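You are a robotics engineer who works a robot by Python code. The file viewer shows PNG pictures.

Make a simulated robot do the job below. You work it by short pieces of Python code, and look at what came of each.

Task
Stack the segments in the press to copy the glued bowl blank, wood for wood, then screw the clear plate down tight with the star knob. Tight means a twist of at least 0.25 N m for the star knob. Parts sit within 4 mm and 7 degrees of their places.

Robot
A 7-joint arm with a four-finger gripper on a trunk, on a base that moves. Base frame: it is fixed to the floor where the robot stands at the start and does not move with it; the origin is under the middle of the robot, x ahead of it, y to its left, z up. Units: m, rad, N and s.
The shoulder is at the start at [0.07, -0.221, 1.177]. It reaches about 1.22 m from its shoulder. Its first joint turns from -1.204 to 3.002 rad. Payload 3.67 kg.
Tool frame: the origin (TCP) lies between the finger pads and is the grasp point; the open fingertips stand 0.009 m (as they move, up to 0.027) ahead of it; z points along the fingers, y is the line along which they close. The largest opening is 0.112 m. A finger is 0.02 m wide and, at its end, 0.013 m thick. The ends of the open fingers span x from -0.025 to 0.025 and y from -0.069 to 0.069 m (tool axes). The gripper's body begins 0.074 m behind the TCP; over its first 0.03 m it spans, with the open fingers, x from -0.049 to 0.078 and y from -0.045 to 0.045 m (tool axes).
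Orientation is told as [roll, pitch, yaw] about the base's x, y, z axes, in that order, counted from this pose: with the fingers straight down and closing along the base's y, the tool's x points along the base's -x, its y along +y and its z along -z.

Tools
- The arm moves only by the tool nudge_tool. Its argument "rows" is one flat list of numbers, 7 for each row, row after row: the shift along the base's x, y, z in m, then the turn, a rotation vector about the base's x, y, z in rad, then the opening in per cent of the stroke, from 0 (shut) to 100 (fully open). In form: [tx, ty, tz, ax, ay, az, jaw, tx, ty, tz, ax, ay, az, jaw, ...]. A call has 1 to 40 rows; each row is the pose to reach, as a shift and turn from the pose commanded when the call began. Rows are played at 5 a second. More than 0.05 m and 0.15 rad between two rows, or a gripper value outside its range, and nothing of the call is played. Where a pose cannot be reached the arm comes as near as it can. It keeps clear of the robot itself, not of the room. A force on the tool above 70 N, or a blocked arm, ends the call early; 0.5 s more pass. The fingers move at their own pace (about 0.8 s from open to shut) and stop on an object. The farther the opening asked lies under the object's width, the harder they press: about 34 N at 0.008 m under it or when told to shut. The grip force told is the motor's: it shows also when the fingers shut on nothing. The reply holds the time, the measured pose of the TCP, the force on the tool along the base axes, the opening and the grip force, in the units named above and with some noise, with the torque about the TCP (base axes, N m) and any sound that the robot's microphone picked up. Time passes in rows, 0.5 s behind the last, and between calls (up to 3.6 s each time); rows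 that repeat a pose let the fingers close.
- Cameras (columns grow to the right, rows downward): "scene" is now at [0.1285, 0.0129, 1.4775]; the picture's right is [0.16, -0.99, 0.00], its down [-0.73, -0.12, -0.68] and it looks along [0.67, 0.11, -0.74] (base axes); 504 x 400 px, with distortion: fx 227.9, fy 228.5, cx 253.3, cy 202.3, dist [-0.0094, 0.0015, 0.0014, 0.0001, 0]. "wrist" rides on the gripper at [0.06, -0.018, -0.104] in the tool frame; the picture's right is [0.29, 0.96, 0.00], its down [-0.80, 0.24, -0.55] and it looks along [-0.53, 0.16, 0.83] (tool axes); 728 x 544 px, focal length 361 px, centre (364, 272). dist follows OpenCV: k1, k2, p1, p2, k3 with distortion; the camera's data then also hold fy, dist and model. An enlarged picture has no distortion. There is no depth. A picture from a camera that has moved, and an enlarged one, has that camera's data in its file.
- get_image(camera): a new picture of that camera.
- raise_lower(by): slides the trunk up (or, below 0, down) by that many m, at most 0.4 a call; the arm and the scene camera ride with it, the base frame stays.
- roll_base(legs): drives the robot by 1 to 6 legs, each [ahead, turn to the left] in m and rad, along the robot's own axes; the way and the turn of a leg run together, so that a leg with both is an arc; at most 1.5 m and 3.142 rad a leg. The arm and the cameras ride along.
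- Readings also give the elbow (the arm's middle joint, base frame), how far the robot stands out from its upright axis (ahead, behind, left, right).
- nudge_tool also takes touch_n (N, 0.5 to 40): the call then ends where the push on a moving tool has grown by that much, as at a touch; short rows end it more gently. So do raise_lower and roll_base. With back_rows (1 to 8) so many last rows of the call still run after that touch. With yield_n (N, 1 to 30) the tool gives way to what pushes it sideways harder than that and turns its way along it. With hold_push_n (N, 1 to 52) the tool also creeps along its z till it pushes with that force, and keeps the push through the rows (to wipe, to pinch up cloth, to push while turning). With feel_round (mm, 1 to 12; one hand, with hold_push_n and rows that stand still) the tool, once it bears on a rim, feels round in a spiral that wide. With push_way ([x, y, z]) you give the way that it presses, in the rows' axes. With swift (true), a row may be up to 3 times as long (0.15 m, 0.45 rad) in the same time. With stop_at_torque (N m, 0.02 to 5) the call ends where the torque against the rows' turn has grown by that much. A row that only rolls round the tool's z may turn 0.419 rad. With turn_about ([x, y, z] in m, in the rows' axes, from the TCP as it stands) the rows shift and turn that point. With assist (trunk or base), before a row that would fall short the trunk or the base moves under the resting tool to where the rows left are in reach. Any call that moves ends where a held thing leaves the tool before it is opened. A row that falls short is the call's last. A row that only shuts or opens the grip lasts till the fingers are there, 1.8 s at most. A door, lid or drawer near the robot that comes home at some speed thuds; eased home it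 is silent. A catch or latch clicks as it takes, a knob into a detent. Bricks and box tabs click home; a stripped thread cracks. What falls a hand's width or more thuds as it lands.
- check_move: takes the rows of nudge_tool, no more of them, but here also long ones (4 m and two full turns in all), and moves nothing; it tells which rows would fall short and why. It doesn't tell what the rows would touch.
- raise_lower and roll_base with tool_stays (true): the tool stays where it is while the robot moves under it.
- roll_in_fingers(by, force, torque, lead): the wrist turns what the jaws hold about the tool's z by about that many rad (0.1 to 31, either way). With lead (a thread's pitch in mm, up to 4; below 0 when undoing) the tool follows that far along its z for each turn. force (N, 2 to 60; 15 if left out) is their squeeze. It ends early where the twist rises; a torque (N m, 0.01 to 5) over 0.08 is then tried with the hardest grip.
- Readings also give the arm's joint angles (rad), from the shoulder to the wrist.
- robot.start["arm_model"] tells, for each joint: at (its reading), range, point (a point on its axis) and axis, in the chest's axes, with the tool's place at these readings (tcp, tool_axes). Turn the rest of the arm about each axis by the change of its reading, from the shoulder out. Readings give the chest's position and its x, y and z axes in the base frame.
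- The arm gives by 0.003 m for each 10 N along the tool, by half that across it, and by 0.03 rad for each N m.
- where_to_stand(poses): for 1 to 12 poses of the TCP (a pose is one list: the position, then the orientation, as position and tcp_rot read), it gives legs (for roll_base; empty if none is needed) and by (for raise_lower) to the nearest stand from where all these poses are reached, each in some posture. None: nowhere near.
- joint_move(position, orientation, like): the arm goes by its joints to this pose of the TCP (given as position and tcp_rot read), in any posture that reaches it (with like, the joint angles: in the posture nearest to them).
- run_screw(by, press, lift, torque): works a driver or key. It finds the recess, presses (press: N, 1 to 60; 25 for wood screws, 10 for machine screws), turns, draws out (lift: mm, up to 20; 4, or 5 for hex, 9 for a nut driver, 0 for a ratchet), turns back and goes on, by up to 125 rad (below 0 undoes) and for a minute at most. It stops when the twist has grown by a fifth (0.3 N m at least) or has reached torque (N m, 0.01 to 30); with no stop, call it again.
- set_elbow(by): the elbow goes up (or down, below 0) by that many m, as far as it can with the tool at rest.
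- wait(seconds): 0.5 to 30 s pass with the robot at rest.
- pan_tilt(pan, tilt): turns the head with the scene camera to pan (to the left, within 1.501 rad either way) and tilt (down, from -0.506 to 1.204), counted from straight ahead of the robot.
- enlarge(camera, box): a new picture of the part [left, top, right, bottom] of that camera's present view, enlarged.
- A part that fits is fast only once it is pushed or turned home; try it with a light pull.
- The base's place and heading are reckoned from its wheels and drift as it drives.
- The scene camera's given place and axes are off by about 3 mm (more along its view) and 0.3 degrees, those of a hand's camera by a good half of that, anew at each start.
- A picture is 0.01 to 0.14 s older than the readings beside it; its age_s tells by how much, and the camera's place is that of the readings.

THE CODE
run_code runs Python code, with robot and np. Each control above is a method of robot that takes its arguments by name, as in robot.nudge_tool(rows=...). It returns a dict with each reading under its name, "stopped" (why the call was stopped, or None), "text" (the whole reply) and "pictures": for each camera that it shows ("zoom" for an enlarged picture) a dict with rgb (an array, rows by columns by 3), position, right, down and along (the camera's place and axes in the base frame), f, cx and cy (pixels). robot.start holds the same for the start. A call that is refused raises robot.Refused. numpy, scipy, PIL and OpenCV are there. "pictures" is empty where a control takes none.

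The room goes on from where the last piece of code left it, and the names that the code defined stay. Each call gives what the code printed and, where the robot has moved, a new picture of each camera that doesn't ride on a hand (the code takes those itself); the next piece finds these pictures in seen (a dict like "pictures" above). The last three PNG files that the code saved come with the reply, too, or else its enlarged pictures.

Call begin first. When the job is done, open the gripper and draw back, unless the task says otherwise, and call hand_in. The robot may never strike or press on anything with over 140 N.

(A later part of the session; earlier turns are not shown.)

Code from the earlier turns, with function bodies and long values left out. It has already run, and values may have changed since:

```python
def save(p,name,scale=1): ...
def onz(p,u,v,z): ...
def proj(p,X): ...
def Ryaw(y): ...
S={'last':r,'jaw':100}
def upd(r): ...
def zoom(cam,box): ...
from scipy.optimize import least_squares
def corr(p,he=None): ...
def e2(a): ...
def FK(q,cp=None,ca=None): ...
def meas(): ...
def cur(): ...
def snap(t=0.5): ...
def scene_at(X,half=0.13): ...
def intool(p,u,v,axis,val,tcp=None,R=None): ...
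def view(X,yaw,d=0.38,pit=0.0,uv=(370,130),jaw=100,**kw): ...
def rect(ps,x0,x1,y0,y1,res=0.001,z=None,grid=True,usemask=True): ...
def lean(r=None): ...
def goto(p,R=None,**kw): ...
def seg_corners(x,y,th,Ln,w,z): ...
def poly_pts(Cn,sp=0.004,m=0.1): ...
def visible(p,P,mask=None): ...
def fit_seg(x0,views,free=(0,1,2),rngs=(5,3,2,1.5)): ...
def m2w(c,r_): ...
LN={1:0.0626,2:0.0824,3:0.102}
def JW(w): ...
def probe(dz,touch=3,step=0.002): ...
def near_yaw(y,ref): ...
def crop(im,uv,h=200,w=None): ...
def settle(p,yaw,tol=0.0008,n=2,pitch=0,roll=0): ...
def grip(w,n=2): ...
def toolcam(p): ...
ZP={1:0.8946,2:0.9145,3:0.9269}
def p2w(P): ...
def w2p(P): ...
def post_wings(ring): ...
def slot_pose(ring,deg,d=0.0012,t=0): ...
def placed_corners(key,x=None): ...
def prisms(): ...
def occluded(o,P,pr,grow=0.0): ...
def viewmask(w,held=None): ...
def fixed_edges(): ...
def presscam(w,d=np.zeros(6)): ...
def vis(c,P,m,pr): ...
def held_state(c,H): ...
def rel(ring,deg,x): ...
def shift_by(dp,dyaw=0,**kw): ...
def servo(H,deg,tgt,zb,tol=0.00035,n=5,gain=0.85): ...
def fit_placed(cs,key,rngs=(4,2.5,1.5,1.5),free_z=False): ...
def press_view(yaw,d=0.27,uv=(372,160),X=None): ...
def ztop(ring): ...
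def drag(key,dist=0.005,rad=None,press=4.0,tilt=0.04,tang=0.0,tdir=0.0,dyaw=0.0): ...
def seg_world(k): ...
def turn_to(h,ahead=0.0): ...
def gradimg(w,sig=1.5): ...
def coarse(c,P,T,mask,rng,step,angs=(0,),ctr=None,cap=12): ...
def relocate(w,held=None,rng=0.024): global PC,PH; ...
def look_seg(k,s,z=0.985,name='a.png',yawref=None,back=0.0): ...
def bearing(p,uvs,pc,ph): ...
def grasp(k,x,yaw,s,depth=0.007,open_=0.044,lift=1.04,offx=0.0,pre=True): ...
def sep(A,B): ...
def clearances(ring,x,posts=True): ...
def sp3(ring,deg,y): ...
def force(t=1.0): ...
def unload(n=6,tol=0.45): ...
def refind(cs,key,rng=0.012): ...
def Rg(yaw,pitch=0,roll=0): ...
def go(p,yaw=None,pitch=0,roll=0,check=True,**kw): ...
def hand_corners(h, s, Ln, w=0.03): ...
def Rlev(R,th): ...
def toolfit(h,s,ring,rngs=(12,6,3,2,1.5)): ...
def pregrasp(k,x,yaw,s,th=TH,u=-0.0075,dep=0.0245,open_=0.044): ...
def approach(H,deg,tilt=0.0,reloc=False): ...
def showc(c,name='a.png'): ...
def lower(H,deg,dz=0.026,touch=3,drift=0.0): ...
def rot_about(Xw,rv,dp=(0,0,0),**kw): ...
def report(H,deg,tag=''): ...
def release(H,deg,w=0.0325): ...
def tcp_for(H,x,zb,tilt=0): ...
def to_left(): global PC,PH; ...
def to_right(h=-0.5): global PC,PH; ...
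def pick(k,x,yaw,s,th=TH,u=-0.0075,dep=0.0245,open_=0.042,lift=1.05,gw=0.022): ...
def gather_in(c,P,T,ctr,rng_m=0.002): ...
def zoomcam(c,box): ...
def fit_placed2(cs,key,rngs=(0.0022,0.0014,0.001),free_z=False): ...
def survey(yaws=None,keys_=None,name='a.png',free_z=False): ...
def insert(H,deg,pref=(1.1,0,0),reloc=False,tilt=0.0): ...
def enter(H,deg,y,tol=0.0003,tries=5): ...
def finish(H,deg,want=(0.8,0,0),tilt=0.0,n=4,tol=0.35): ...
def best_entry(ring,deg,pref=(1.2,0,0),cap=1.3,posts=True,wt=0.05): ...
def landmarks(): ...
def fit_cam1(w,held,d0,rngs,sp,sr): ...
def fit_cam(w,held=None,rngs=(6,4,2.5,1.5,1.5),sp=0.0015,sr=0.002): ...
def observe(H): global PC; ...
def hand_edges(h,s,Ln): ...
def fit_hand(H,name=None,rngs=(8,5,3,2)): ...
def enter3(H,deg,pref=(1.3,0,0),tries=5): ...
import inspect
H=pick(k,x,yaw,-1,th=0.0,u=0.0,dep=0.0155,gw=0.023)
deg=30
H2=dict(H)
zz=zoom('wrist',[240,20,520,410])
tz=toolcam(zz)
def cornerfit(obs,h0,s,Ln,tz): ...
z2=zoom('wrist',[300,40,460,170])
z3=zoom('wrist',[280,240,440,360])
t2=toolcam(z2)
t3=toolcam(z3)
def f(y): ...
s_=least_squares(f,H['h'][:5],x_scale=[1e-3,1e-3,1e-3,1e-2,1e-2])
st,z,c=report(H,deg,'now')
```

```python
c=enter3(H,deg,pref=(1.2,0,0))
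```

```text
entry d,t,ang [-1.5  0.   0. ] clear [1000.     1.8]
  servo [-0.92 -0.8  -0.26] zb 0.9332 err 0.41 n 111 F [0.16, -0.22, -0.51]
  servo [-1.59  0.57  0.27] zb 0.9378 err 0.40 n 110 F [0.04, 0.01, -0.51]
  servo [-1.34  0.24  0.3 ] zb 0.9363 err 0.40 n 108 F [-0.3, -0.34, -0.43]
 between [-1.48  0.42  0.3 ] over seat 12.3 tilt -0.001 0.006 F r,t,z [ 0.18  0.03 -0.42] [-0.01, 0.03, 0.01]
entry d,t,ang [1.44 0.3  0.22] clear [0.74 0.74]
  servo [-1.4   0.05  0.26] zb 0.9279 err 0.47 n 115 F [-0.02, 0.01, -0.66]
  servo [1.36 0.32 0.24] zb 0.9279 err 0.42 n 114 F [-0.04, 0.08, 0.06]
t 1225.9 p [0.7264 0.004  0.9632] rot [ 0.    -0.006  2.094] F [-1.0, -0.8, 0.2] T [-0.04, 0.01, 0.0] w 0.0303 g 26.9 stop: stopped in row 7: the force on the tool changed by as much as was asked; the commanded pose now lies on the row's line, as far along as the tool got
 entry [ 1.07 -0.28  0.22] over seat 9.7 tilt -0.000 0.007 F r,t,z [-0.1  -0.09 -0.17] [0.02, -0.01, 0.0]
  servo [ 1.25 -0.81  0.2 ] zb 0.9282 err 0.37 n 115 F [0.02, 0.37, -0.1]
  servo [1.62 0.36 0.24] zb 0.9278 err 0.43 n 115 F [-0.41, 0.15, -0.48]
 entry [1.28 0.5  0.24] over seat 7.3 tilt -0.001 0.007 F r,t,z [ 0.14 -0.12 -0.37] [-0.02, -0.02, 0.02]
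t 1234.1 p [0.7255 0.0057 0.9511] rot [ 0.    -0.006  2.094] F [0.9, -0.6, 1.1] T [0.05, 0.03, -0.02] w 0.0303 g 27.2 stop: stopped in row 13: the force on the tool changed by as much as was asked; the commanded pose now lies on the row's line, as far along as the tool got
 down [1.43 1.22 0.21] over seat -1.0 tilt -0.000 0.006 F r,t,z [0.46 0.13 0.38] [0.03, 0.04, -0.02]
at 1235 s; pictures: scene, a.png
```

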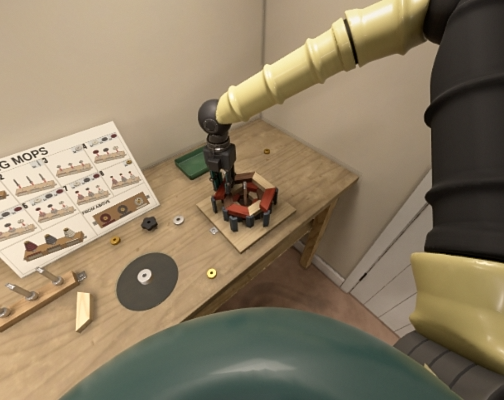

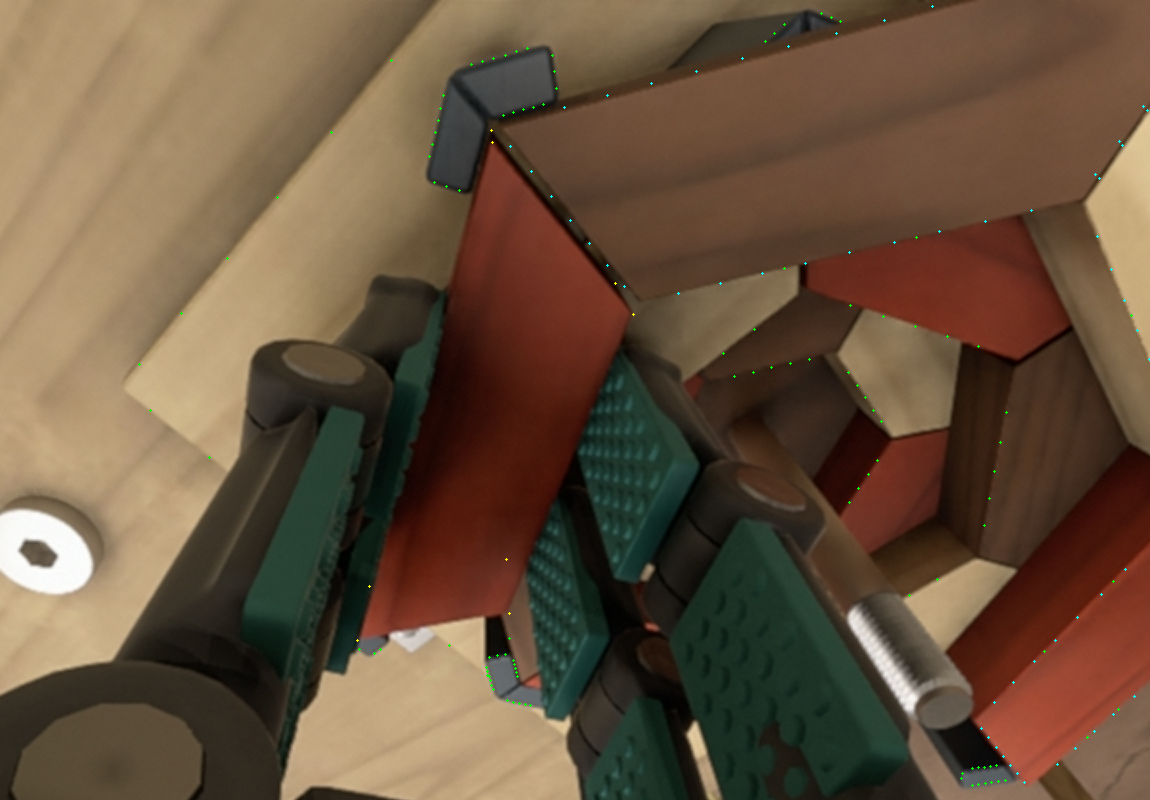

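```python
finish(H,deg,(0.9,0,0),n=3); release(H,deg); cs=survey(name='c.png')
```

```text
seat [1.47 1.21 0.24] over seat -1.0 tilt -0.000 0.007 F r,t,z [ 0.21 -0.05  0.84] [0.02, 0.02, 0.01]
 adj [ 1.29 -0.03  0.21] over seat -1.0 tilt -0.000 0.006 F r,t,z [0.28 0.37 0.49] [0.04, 0.06, -0.03]
 adj [ 1.29 -0.05  0.21] over seat -1.0 tilt 0.000 0.006 F r,t,z [ 0.03 -0.29  0.68] [0.02, 0.03, 0.03]
 adj [0.87 0.73 0.14] over seat -0.9 tilt 0.001 0.007 F r,t,z [-1.32 -0.38  0.38] [-0.01, 0.06, -0.06]
  unload [-0.67 -1.17  0.59]
before release [1.15 0.32 0.21] over seat -0.8 tilt -0.003 0.012 F r,t,z [-0.15  0.69  1.51] [0.07, 0.01, -0.01]
open 0.0324 0.1 [0.19, -0.28, 0.31]
view err 0.14 n 154 [-0.3 -0.5  0.7 -0.5  0.3  0.1]
(3, 270) M_d d,t,ang [0.69 0.06 0.05] z 0.9360 err 0.40 n 40
(3, 330) W_a d,t,ang [ 0.58 -1.05  0.1 ] z 0.9360 err 0.41 n 40
(3, 210) R_b d,t,ang [0.55 1.18 0.05] z 0.9360 err 0.38 n 40
(3, 30) R_i d,t,ang [ 0.69 -0.47 -0.14] z 0.9360 err 0.45 n 40
at 1248 s; pictures: scene, c.png
```

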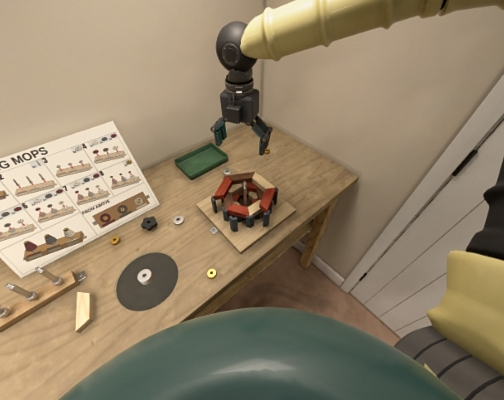

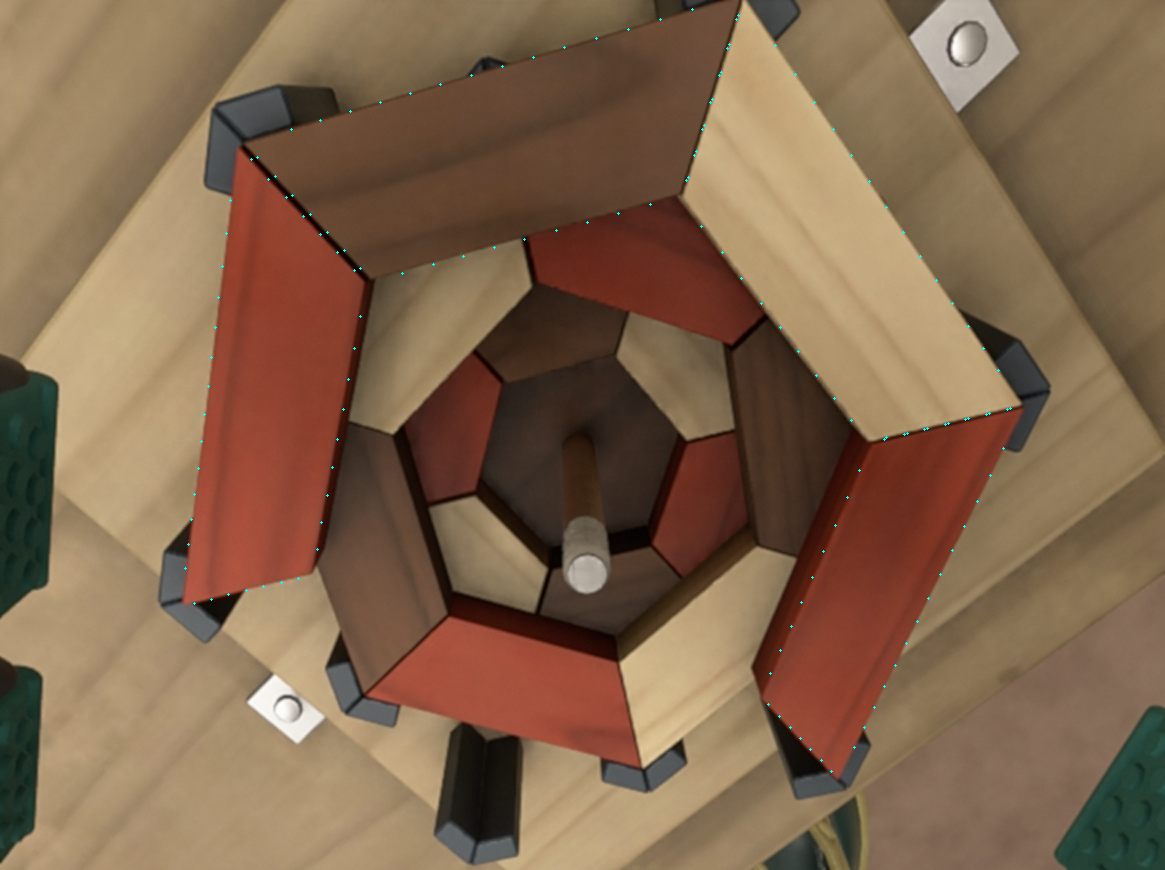

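```python
to_left()
go([0.75,0.65,1.09],1.2,v=False,step=0.03)
k='W_j'
x,yaw,w=look_seg(k,-1,z=1.02,yawref=1.5)
print(yaw); save(w,'b.png',1.3)
```

```text
base [0.1619, 0.3639, 0.214] None elbow [0.5825, 0.0808, 1.5805] lean 0.0009
W_j [0.8007 0.8316 0.0295] shift [-0.4 -1.3 -0.1] score 7.3/5.1 err 0.22 36 L,w [0.1024 0.0296] 
 q [2.138, -0.255, 0.916, 1.244, -0.703, -1.14, -0.291] elbow [0.6637, 0.4067, 1.4193] lean 0.0002
1.6003220024933398
at 1261 s; pictures: scene, a.png, b.png
```

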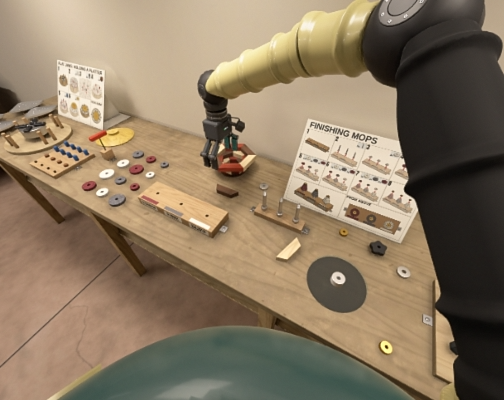

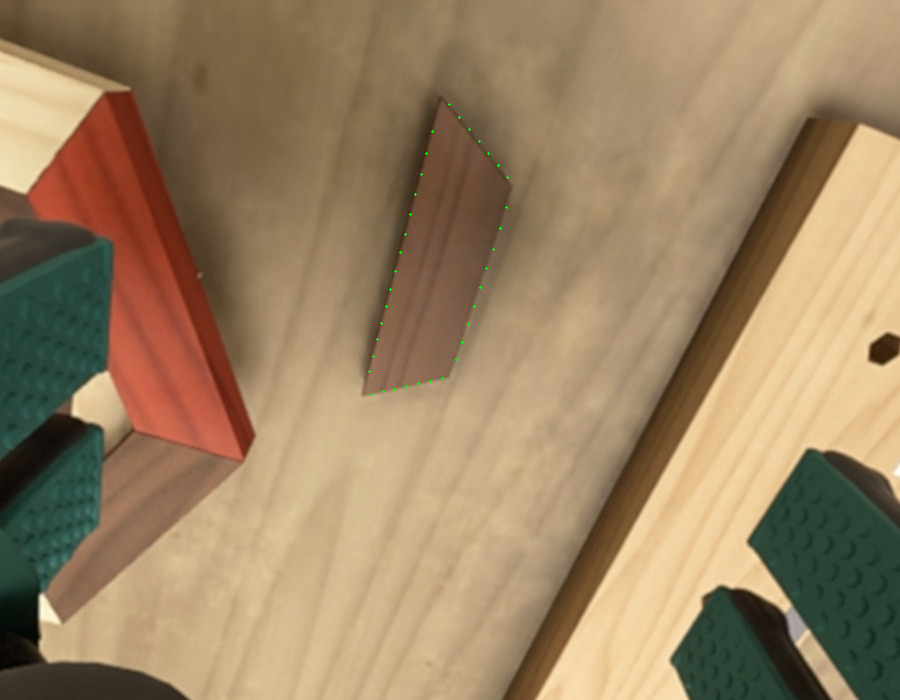

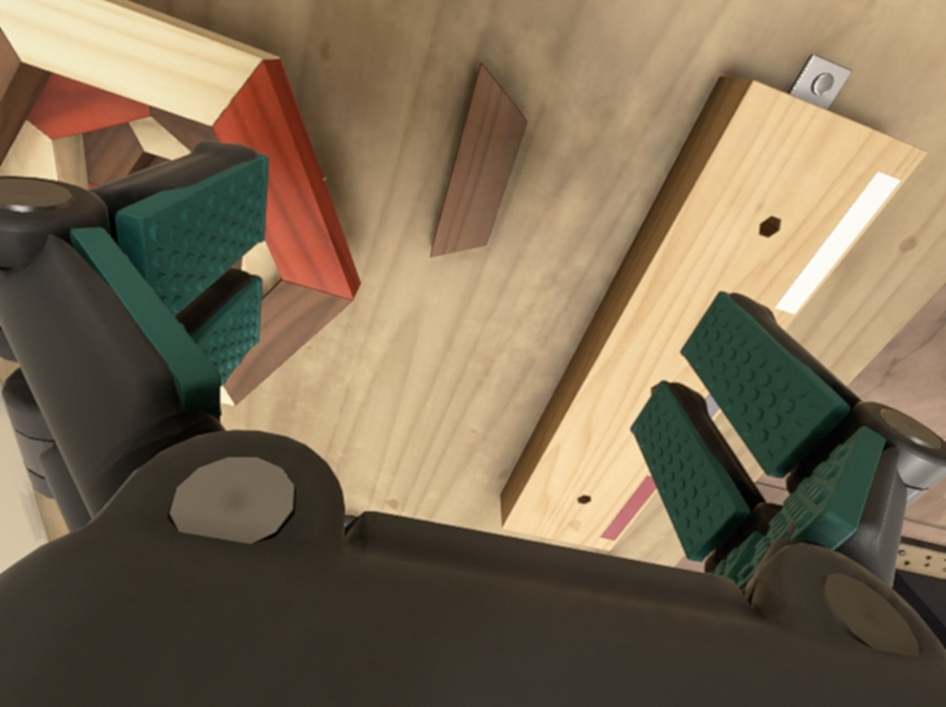

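```python
c=corr(w); dmin=1
for nm,uv,z in [('blank corner',((245+300)/2,460/2),0.918),('blank corner2',((108+300)/2,92/2),0.918)]:
    X=onz(c,uv[0],uv[1],z); t=Ryaw(yaw).T@(X-np.r_[x[:2],0.87]); print(nm,X,'in tool axes',t)
    if nm=='blank corner': A_=t
    else: B_=t
yy=[np.interp(u,[A_[0],B_[0]],[A_[1],B_[1]]) for u in (-0.027,0.027)]; print(yy)
if min(abs(yy[0]),abs(yy[1]))>0.056:
    H=pick(k,x,yaw,-1,th=0.0,u=0.0,dep=0.0150,gw=0.023,lift=0)
    xy=cur()[0][:2]; goto([xy[0],xy[1],1.05],step=0.012,v=False); upd(robot.wait(seconds=0.5))
    H2=dict(H); H2['h']=H['h'].copy(); fit_hand(H2,'a.png')
```

```text
blank corner [0.8455 0.8927 0.918 ] in tool axes [-0.0598 -0.0466 -0.048 ]
blank corner2 [0.8949 0.8047 0.918 ] in tool axes [ 0.0297 -0.0934 -0.048 ]
[np.float64(-0.06371300557312232), np.float64(-0.09198237159198439)]
 pre-grip [-0.7  2.5 16.7  0.3] err 0.13
 pre-grip [-0.6  0.5 14.5  0.9] err 0.39
w 0.0299 g 26.9 [-0.5, 0.7, 0.1]
in hand [-0.28  0.49 13.85  0.23 -1.11] err 0.56 n 39
in hand [-0.28  0.5  13.68  0.56 -1.46] err 0.31 n 40
at 1274 s; pictures: scene, b.png, a.png
```

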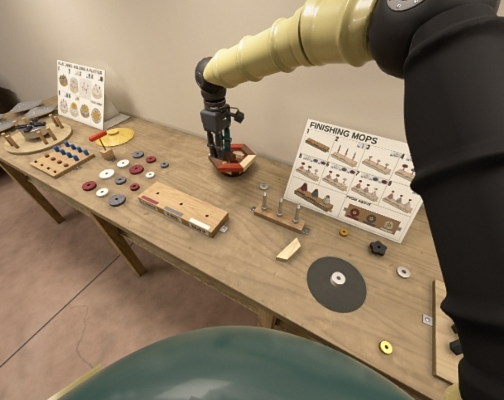

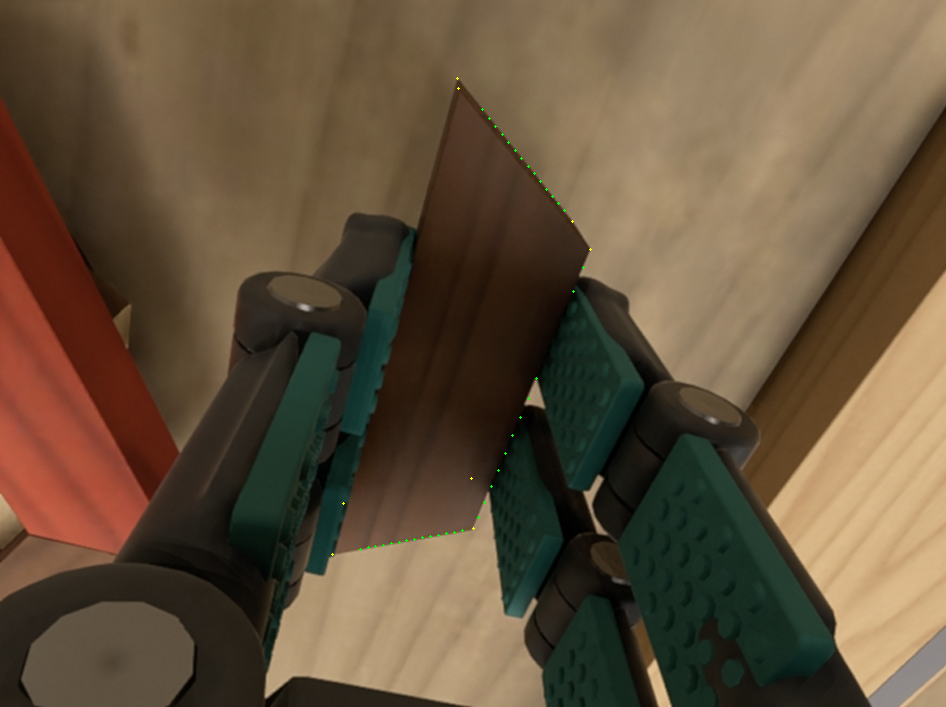

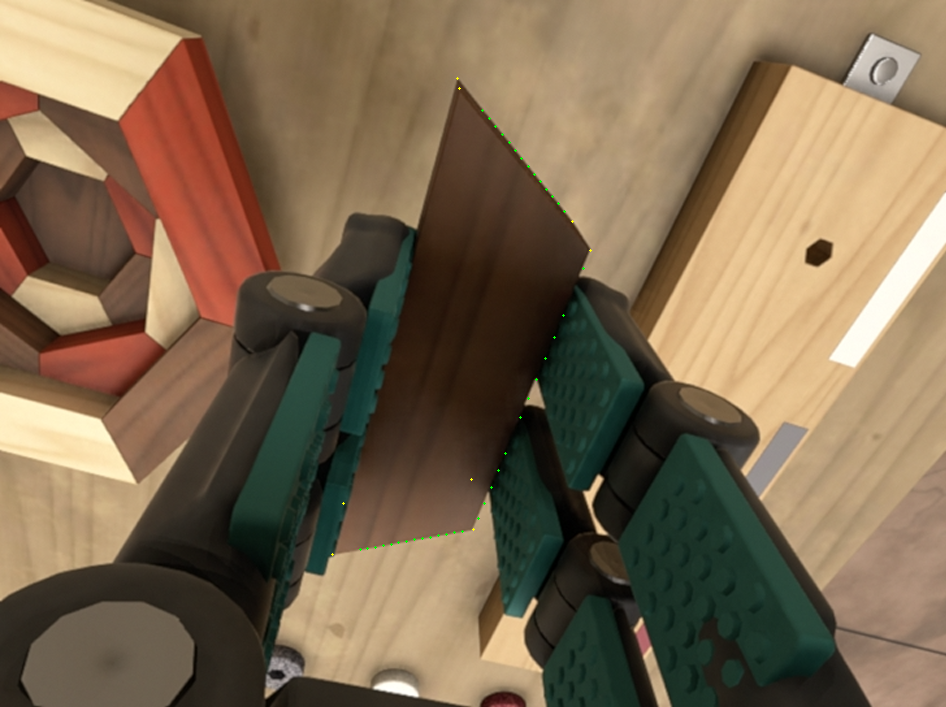

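```python
H['h']=H2['h']; deg=150
to_right(); print(S['yaw'],tcp_for(H,slot_pose(3,deg,0),1.003,0))
```

```text
base [0.1577, 0.3628, -0.528] None elbow [0.4026, -0.0538, 1.5581] lean 0.0002
0.863 (array([0.5967, 0.0068, 1.0367]), np.float64(-2.0994704890495317), 0)
at 1280 s; pictures: scene
```

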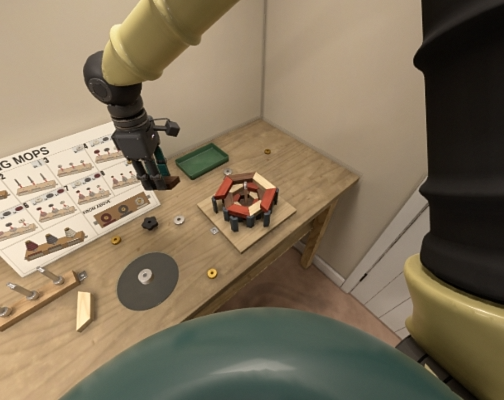

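```python
approach(H,deg,reloc=True); c=enter3(H,deg,pref=(1.2,0,0))
```

```text
q [2.813, -0.18, 0.197, 2.218, 0.194, -0.572, 1.658] elbow [0.3317, 0.1229, 1.6423]
press [ 0.6613 -0.0313] -0.0071 score 9.2/3.0 err 0.41 n 140
  high [1.71 0.17 0.07] 0.9576 0.36 117
entry d,t,ang [-1.5  0.   0. ] clear [1000.      2.97]
  servo [-0.81  0.79  0.08] zb 0.9414 err 0.31 n 105 F [0.29, -0.22, -0.16]
  servo [-1.42 -0.17 -0.  ] zb 0.9368 err 0.40 n 101 F [0.53, 0.3, -0.19]
 between [-1.33 -0.09  0.01] over seat 12.5 tilt 0.002 -0.002 F r,t,z [ 0.03 -0.32 -0.14] [-0.01, -0.02, 0.0]
entry d,t,ang [ 2.07 -0.07 -0.27] clear [1.27 1.27]
  servo [-1.46 -0.11 -0.01] zb 0.9286 err 0.35 n 102 F [-0.33, -0.23, -0.15]
  servo [ 1.98 -0.31 -0.49] zb 0.9271 err 0.28 n 105 F [0.0, 0.01, -0.15]
 entry [ 1.41 -0.51 -0.46] over seat 6.0 tilt 0.001 0.000 F r,t,z [-0.1   0.16 -0.5 ] [0.02, 0.01, 0.01]
t 1302.4 p [0.5969 0.0061 0.9513] rot [ 0.     0.003 -2.108] F [0.4, -0.1, -0.6] T [-0.04, 0.0, 0.03] w 0.0299 g 26.4 stop: stopped in row 10: the force on the tool changed by as much as was asked; the commanded pose now lies on the row's line, as far along as the tool got
 down [ 1.62 -0.81 -0.46] over seat 0.6 tilt 0.002 -0.000 F r,t,z [-0.11  0.58 -0.26] [-0.03, 0.01, 0.02]
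 down [ 1.73  0.49 -0.5 ] over seat -0.9 tilt 0.002 -0.001 F r,t,z [-0.15 -0.06 -0.19] [0.03, 0.01, -0.01]
at 1304 s; pictures: scene, a.png
```

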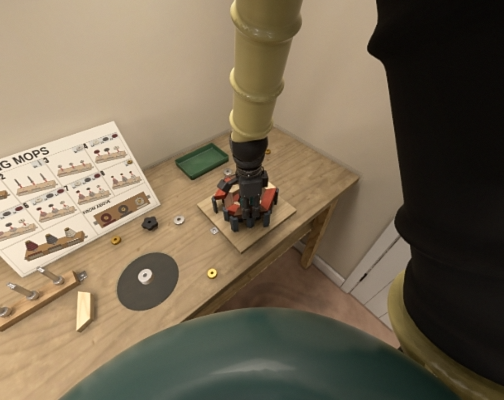

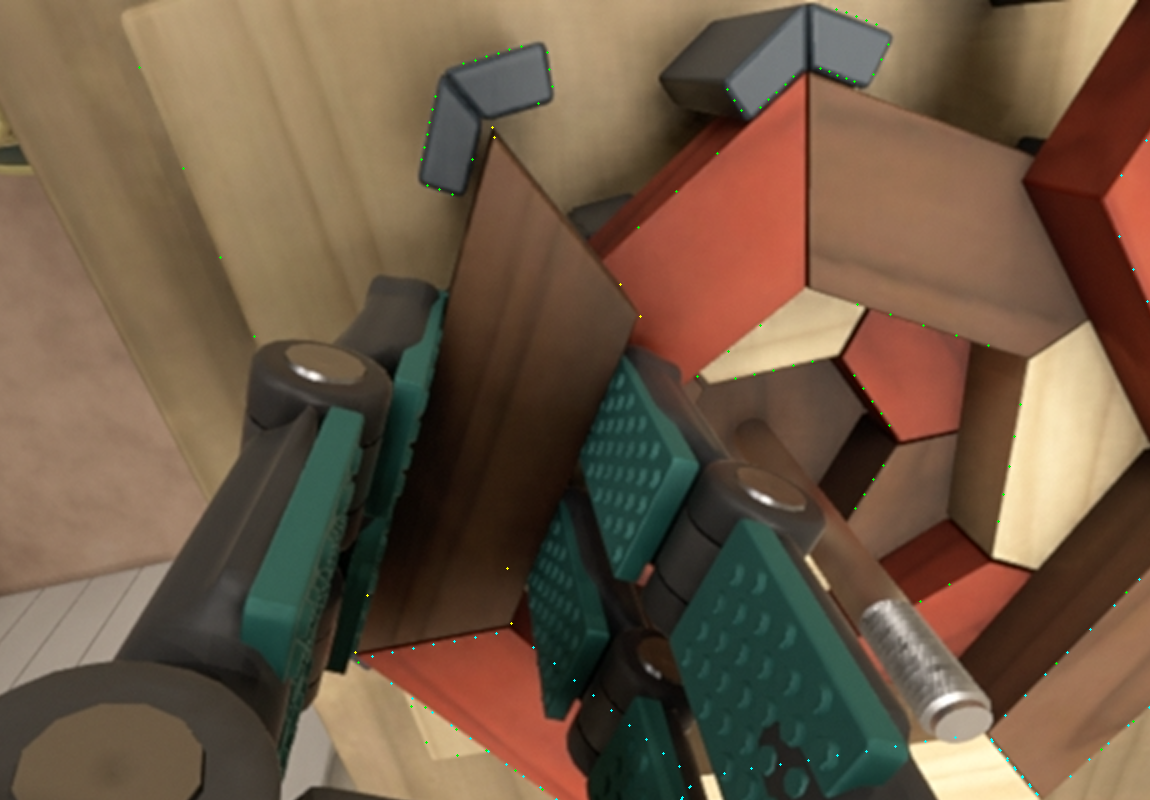

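```python
finish(H,deg,(0.8,0.7,0),n=3); release(H,deg); cs=survey(name='c.png')
```

```text
seat [ 1.67  0.43 -0.52] over seat -0.9 tilt 0.002 -0.001 F r,t,z [ 0.07 -0.31 -0.29] [-0.01, -0.04, -0.01]
 adj [ 0.83  0.45 -0.02] over seat -1.2 tilt 0.002 0.000 F r,t,z [-0.31  0.04 -0.33] [0.05, 0.03, -0.03]
before release [ 0.86  0.45 -0.02] over seat -1.2 tilt 0.002 0.000 F r,t,z [-0.12 -0.05 -0.27] [0.03, -0.04, -0.02]
open 0.0325 0.2 [0.11, -0.07, -0.3]
view err 0.16 n 106 [-0.6 -0.5  0.  -0.1 -0.4  0.1]
(3, 270) M_d d,t,ang [ 0.85  0.42 -0.04] z 0.9360 err 0.25 n 40
(3, 330) W_a d,t,ang [ 0.63 -0.54  0.07] z 0.9360 err 0.19 n 40
(3, 210) R_b d,t,ang [ 1.01  1.09 -0.18] z 0.9360 err 0.27 n 40
(3, 30) R_i d,t,ang [ 0.38 -0.3   0.1 ] z 0.9360 err 0.48 n 40
(3, 150) W_j d,t,ang [ 1.23  0.18 -0.22] z 0.9360 err 0.67 n 40
at 1316 s; pictures: scene, c.png
```

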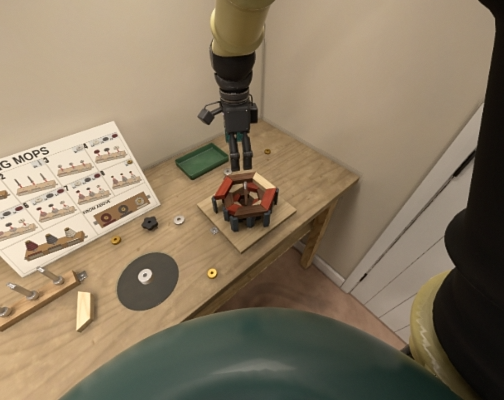

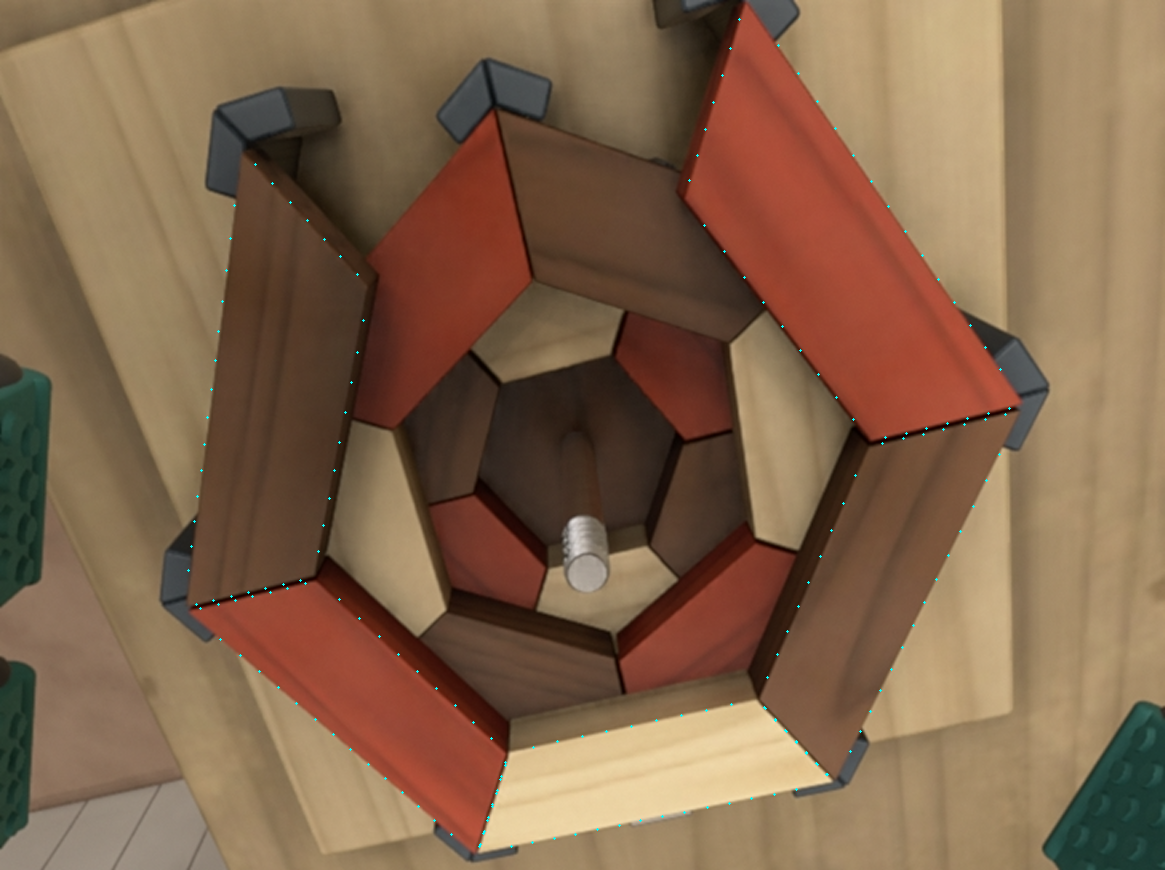

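```python
go([0.66,0.2,1.09],-0.3,v=False,step=0.03); print(S['last']['elbow'],S['last']['joint angles'])
k='M_m'
x,yaw,w=look_seg(k,+1,z=1.02,yawref=-0.3)
print(yaw); save(w,'b.png',1.3)
```

```text
[0.3321, 0.0615, 1.6389] [2.738, -0.049, 0.731, 2.079, -0.349, -0.754, 0.733]
M_m [0.6762 0.491  1.2732] shift [ 0.3 -1.3 -0.1] score 8.0/7.2 err 0.12 37 L,w [0.1024 0.0301] 
 q [2.309, -0.297, 1.258, 1.82, -0.897, -0.974, 1.555] elbow [0.5202, 0.1121, 1.4895] lean 0.0001
-0.29756999496521885
at 1324 s; pictures: scene, a.png, b.png
```

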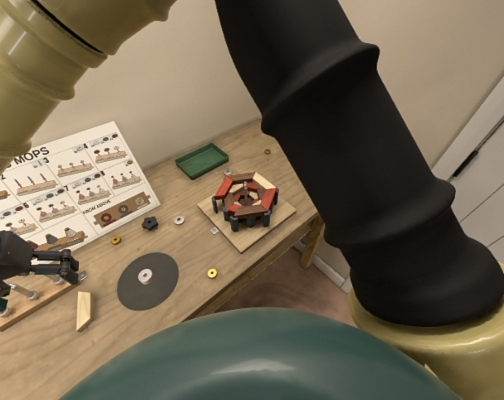

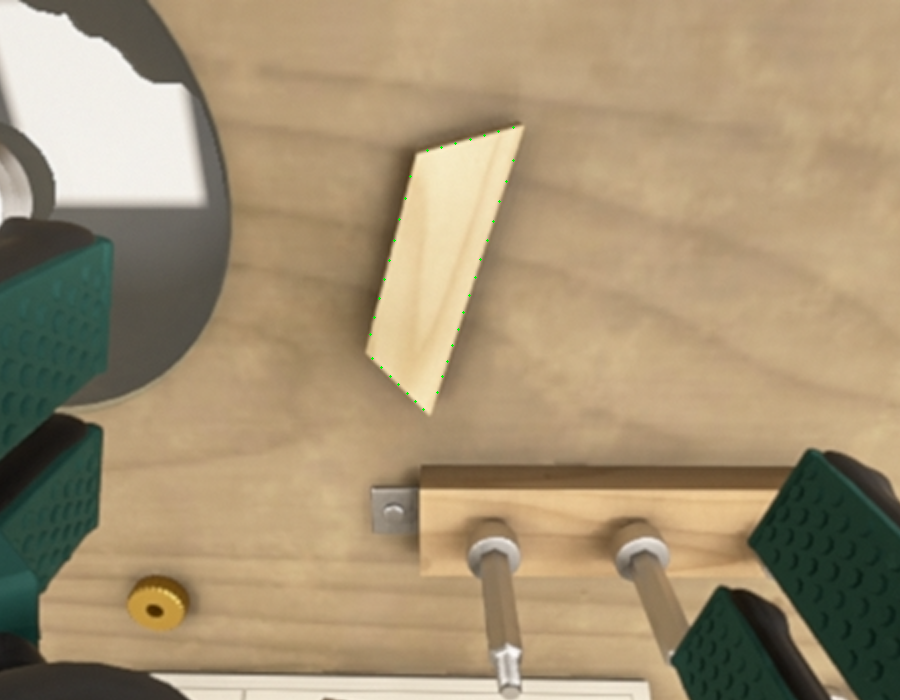

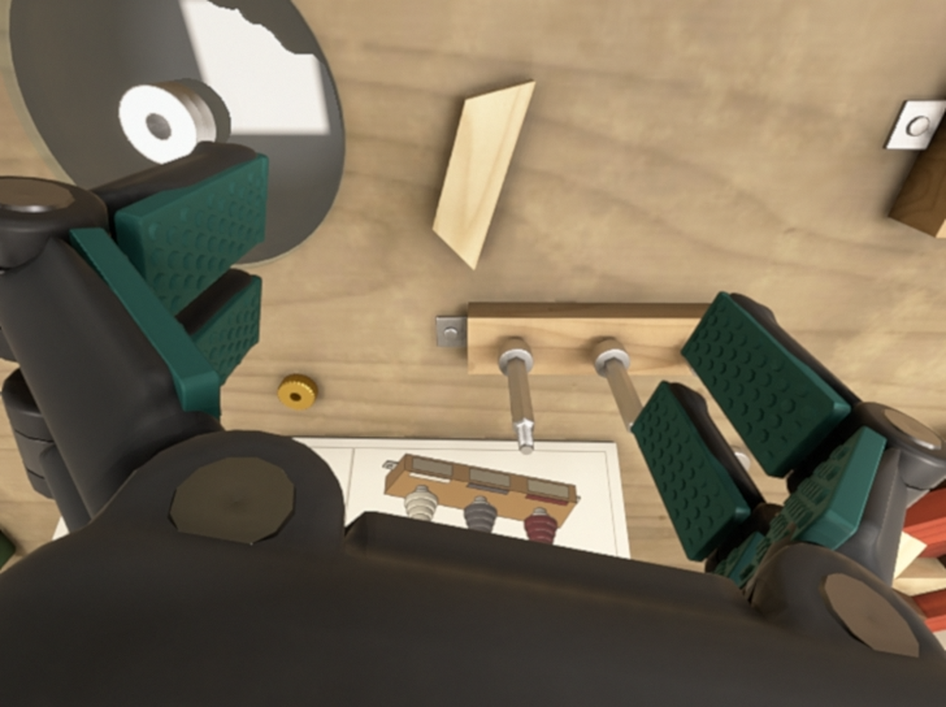

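```python
H=pick(k,x,yaw,+1,th=0.0,u=0.0,dep=0.0150,gw=0.023,lift=0)
xy=cur()[0][:2]; goto([xy[0],xy[1],1.05],step=0.012,v=False); upd(robot.wait(seconds=0.5))
H2=dict(H); H2['h']=H['h'].copy(); fit_hand(H2,'a.png')
```

```text
pre-grip [ 0.1  1.1 15.3  4.8] err 0.17
w 0.0298 g 27.0 [0.1, 0.5, 0.4]
in hand [ 0.05  0.45 14.4   0.3  -1.45] err 0.49 n 44
in hand [ 0.15  0.44 14.27  0.4  -2.44] err 0.38 n 44
at 1336 s; pictures: scene, b.png, a.png
```

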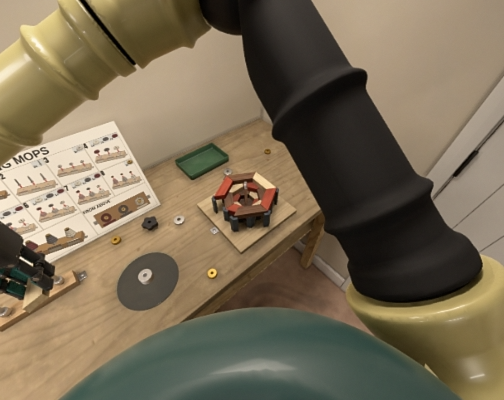

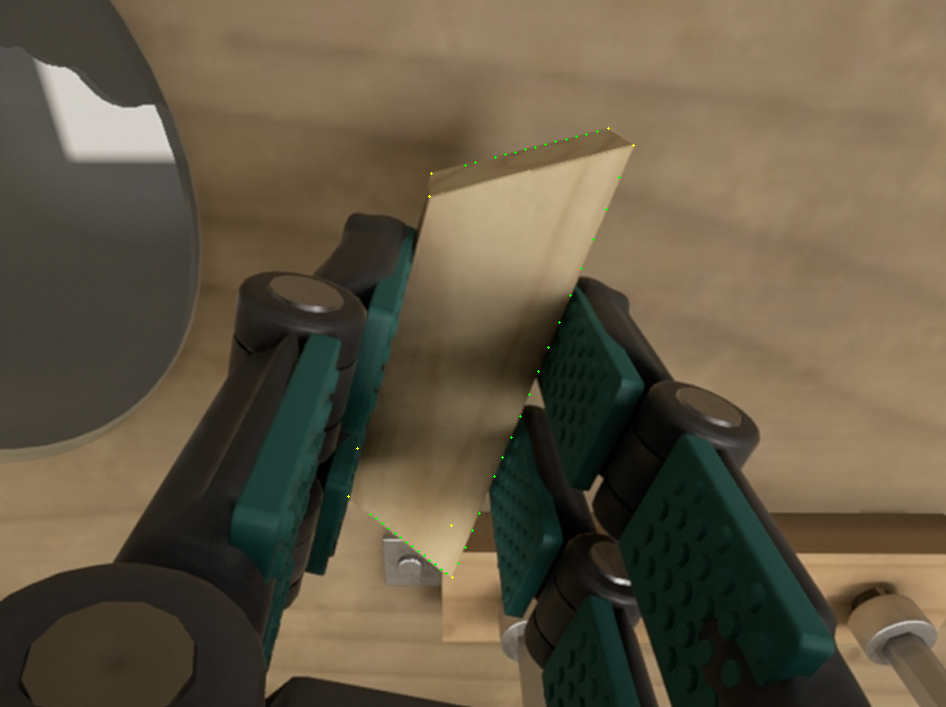

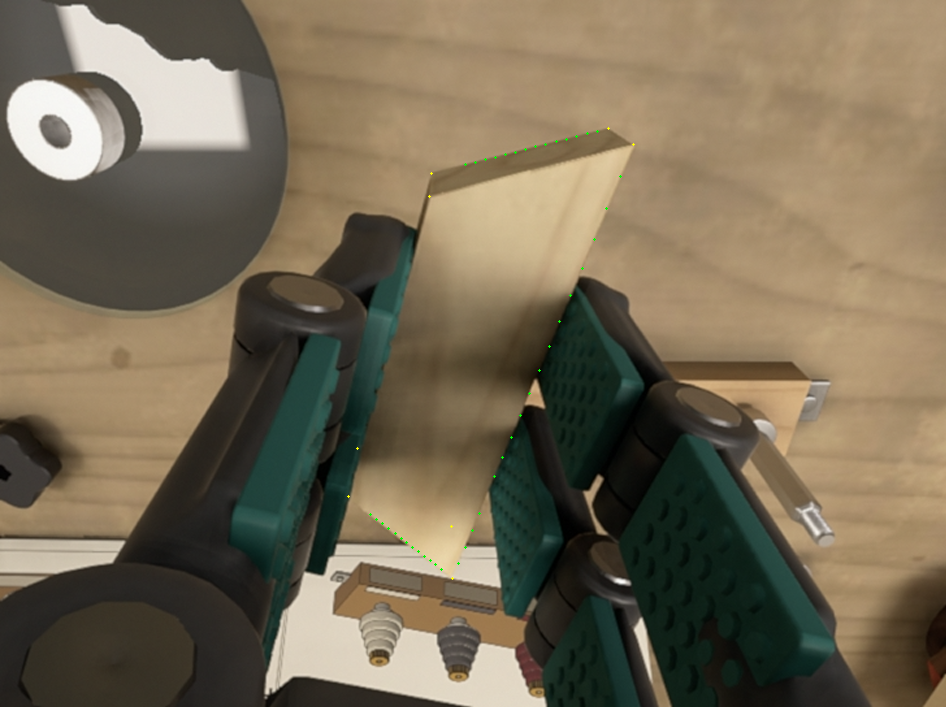

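```python
H['h']=H2['h']; deg=90
approach(H,deg,reloc=True); c=enter3(H,deg,pref=(1.0,0,0))
```

```text
q [2.096, 0.564, 1.164, 2.089, -1.229, -1.272, 0.867] elbow [0.3341, -0.2824, 1.3869]
press [ 0.6608 -0.0328] -0.0103 score 6.5/2.3 err 0.27 n 127
  high [ 1.1  -2.72  0.11] 0.9558 0.28 92
entry d,t,ang [-1.5  0.   0. ] clear [1000.      2.21    1.6 ]
  servo [-0.26  0.32  0.09] zb 0.9418 err 0.29 n 86 F [-0.19, -0.26, -0.47]
  servo [-1.56 -0.76  0.1 ] zb 0.9369 err 0.39 n 89 F [-0.41, -0.16, -0.27]
  servo [-1.5   0.08  0.07] zb 0.9371 err 0.32 n 88 F [0.29, -0.33, 0.02]
 between [-1.37  0.65  0.02] over seat 12.1 tilt -0.002 -0.004 F r,t,z [-0.24 -0.25 -0.53] [-0.01, 0.01, -0.02]
entry d,t,ang [ 1.16 -0.29 -0.09] clear [0.58 0.58 0.58]
  servo [-1.37  0.67  0.04] zb 0.9281 err 0.31 n 83 F [0.17, 0.58, -0.06]
  servo [ 0.24 -0.5   0.11] zb 0.9286 err 0.43 n 85 F [-0.21, 0.18, -0.79]
  servo [ 1.33 -0.03  0.05] zb 0.9274 err 0.38 n 86 F [0.05, 0.34, -0.58]
 entry [ 1.48 -0.47  0.05] over seat 7.2 tilt -0.001 -0.003 F r,t,z [ 0.19  0.21 -0.57] [-0.03, 0.03, 0.0]
t 1357.4 p [0.6595 0.0417 0.9485] rot [ 0.001  0.    -0.01 ] F [-0.1, 0.1, 1.1] T [0.01, 0.0, 0.04] w 0.0298 g 26.6 stop: stopped in row 13: the force on the tool changed by as much as was asked; the commanded pose now lies on the row's line, as far along as the tool got
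 down [ 1.77  0.08 -0.04] over seat -1.2 tilt 0.000 -0.002 F r,t,z [0.5  0.13 0.38] [0.0, -0.02, 0.03]
at 1358 s; pictures: scene, a.png
```

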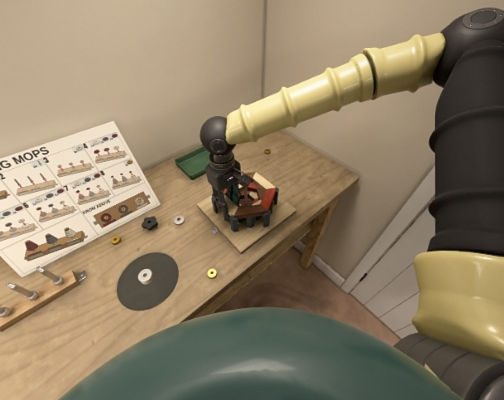

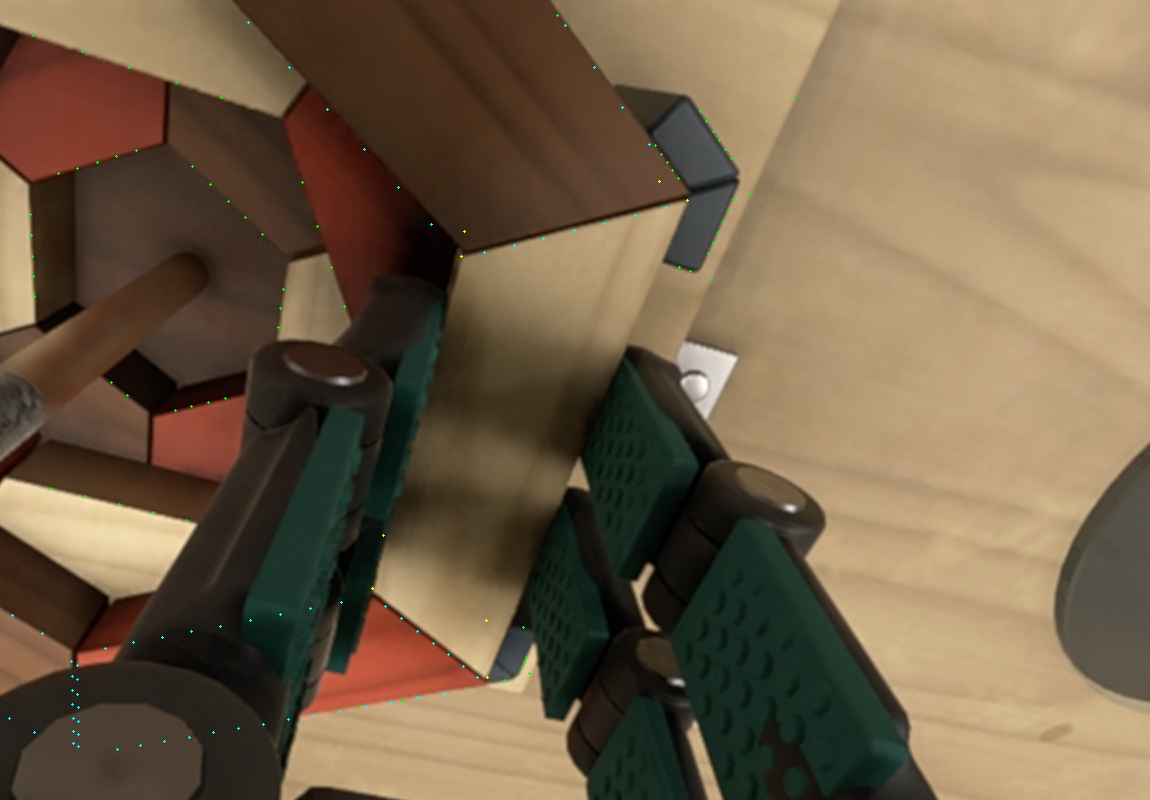

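```python
finish(H,deg,(0.9,0,0),n=3); release(H,deg); cs=survey(yaws=[0.0,1.6],name='c.png',free_z=True)
save(cs[1],'b.png',1.5)
```

```text
seat [ 1.77  0.08 -0.04] over seat -1.2 tilt 0.000 -0.002 F r,t,z [-0.22 -0.34  0.69] [0.03, 0.0, 0.02]
 adj [ 0.72  0.24 -0.02] over seat -1.2 tilt 0.001 -0.002 F r,t,z [-0.22  0.11  0.66] [-0.02, 0.01, -0.02]
before release [ 0.7   0.23 -0.01] over seat -1.2 tilt 0.000 -0.002 F r,t,z [0.2  0.18 0.17] [0.0, -0.02, 0.01]
open 0.0323 0.1 [0.21, 0.13, 0.19]
view err 0.10 n 94 [ 0.4 -0.9 -0.3 -0.2 -0.8  2.5]
view err 0.15 n 88 [-0.2 -1.  -0.1  0.3 -0.6  1.1]
(3, 270) M_d d,t,ang [0.68 0.22 0.03] z 0.9350 err 0.22 n 75
(3, 330) W_a d,t,ang [ 0.65 -0.88  0.15] z 0.9358 err 0.34 n 76
(3, 210) R_b d,t,ang [0.56 1.02 0.09] z 0.9358 err 0.46 n 75
(3, 30) R_i d,t,ang [ 0.51 -0.31  0.07] z 0.9356 err 0.22 n 77
(3, 150) W_j d,t,ang [0.89 0.28 0.42] z 0.9355 err 0.36 n 77
(3, 90) M_m d,t,ang [ 1.11  0.62 -0.08] z 0.9356 err 0.27 n 76
at 1371 s; pictures: scene, c.png, b.png
```

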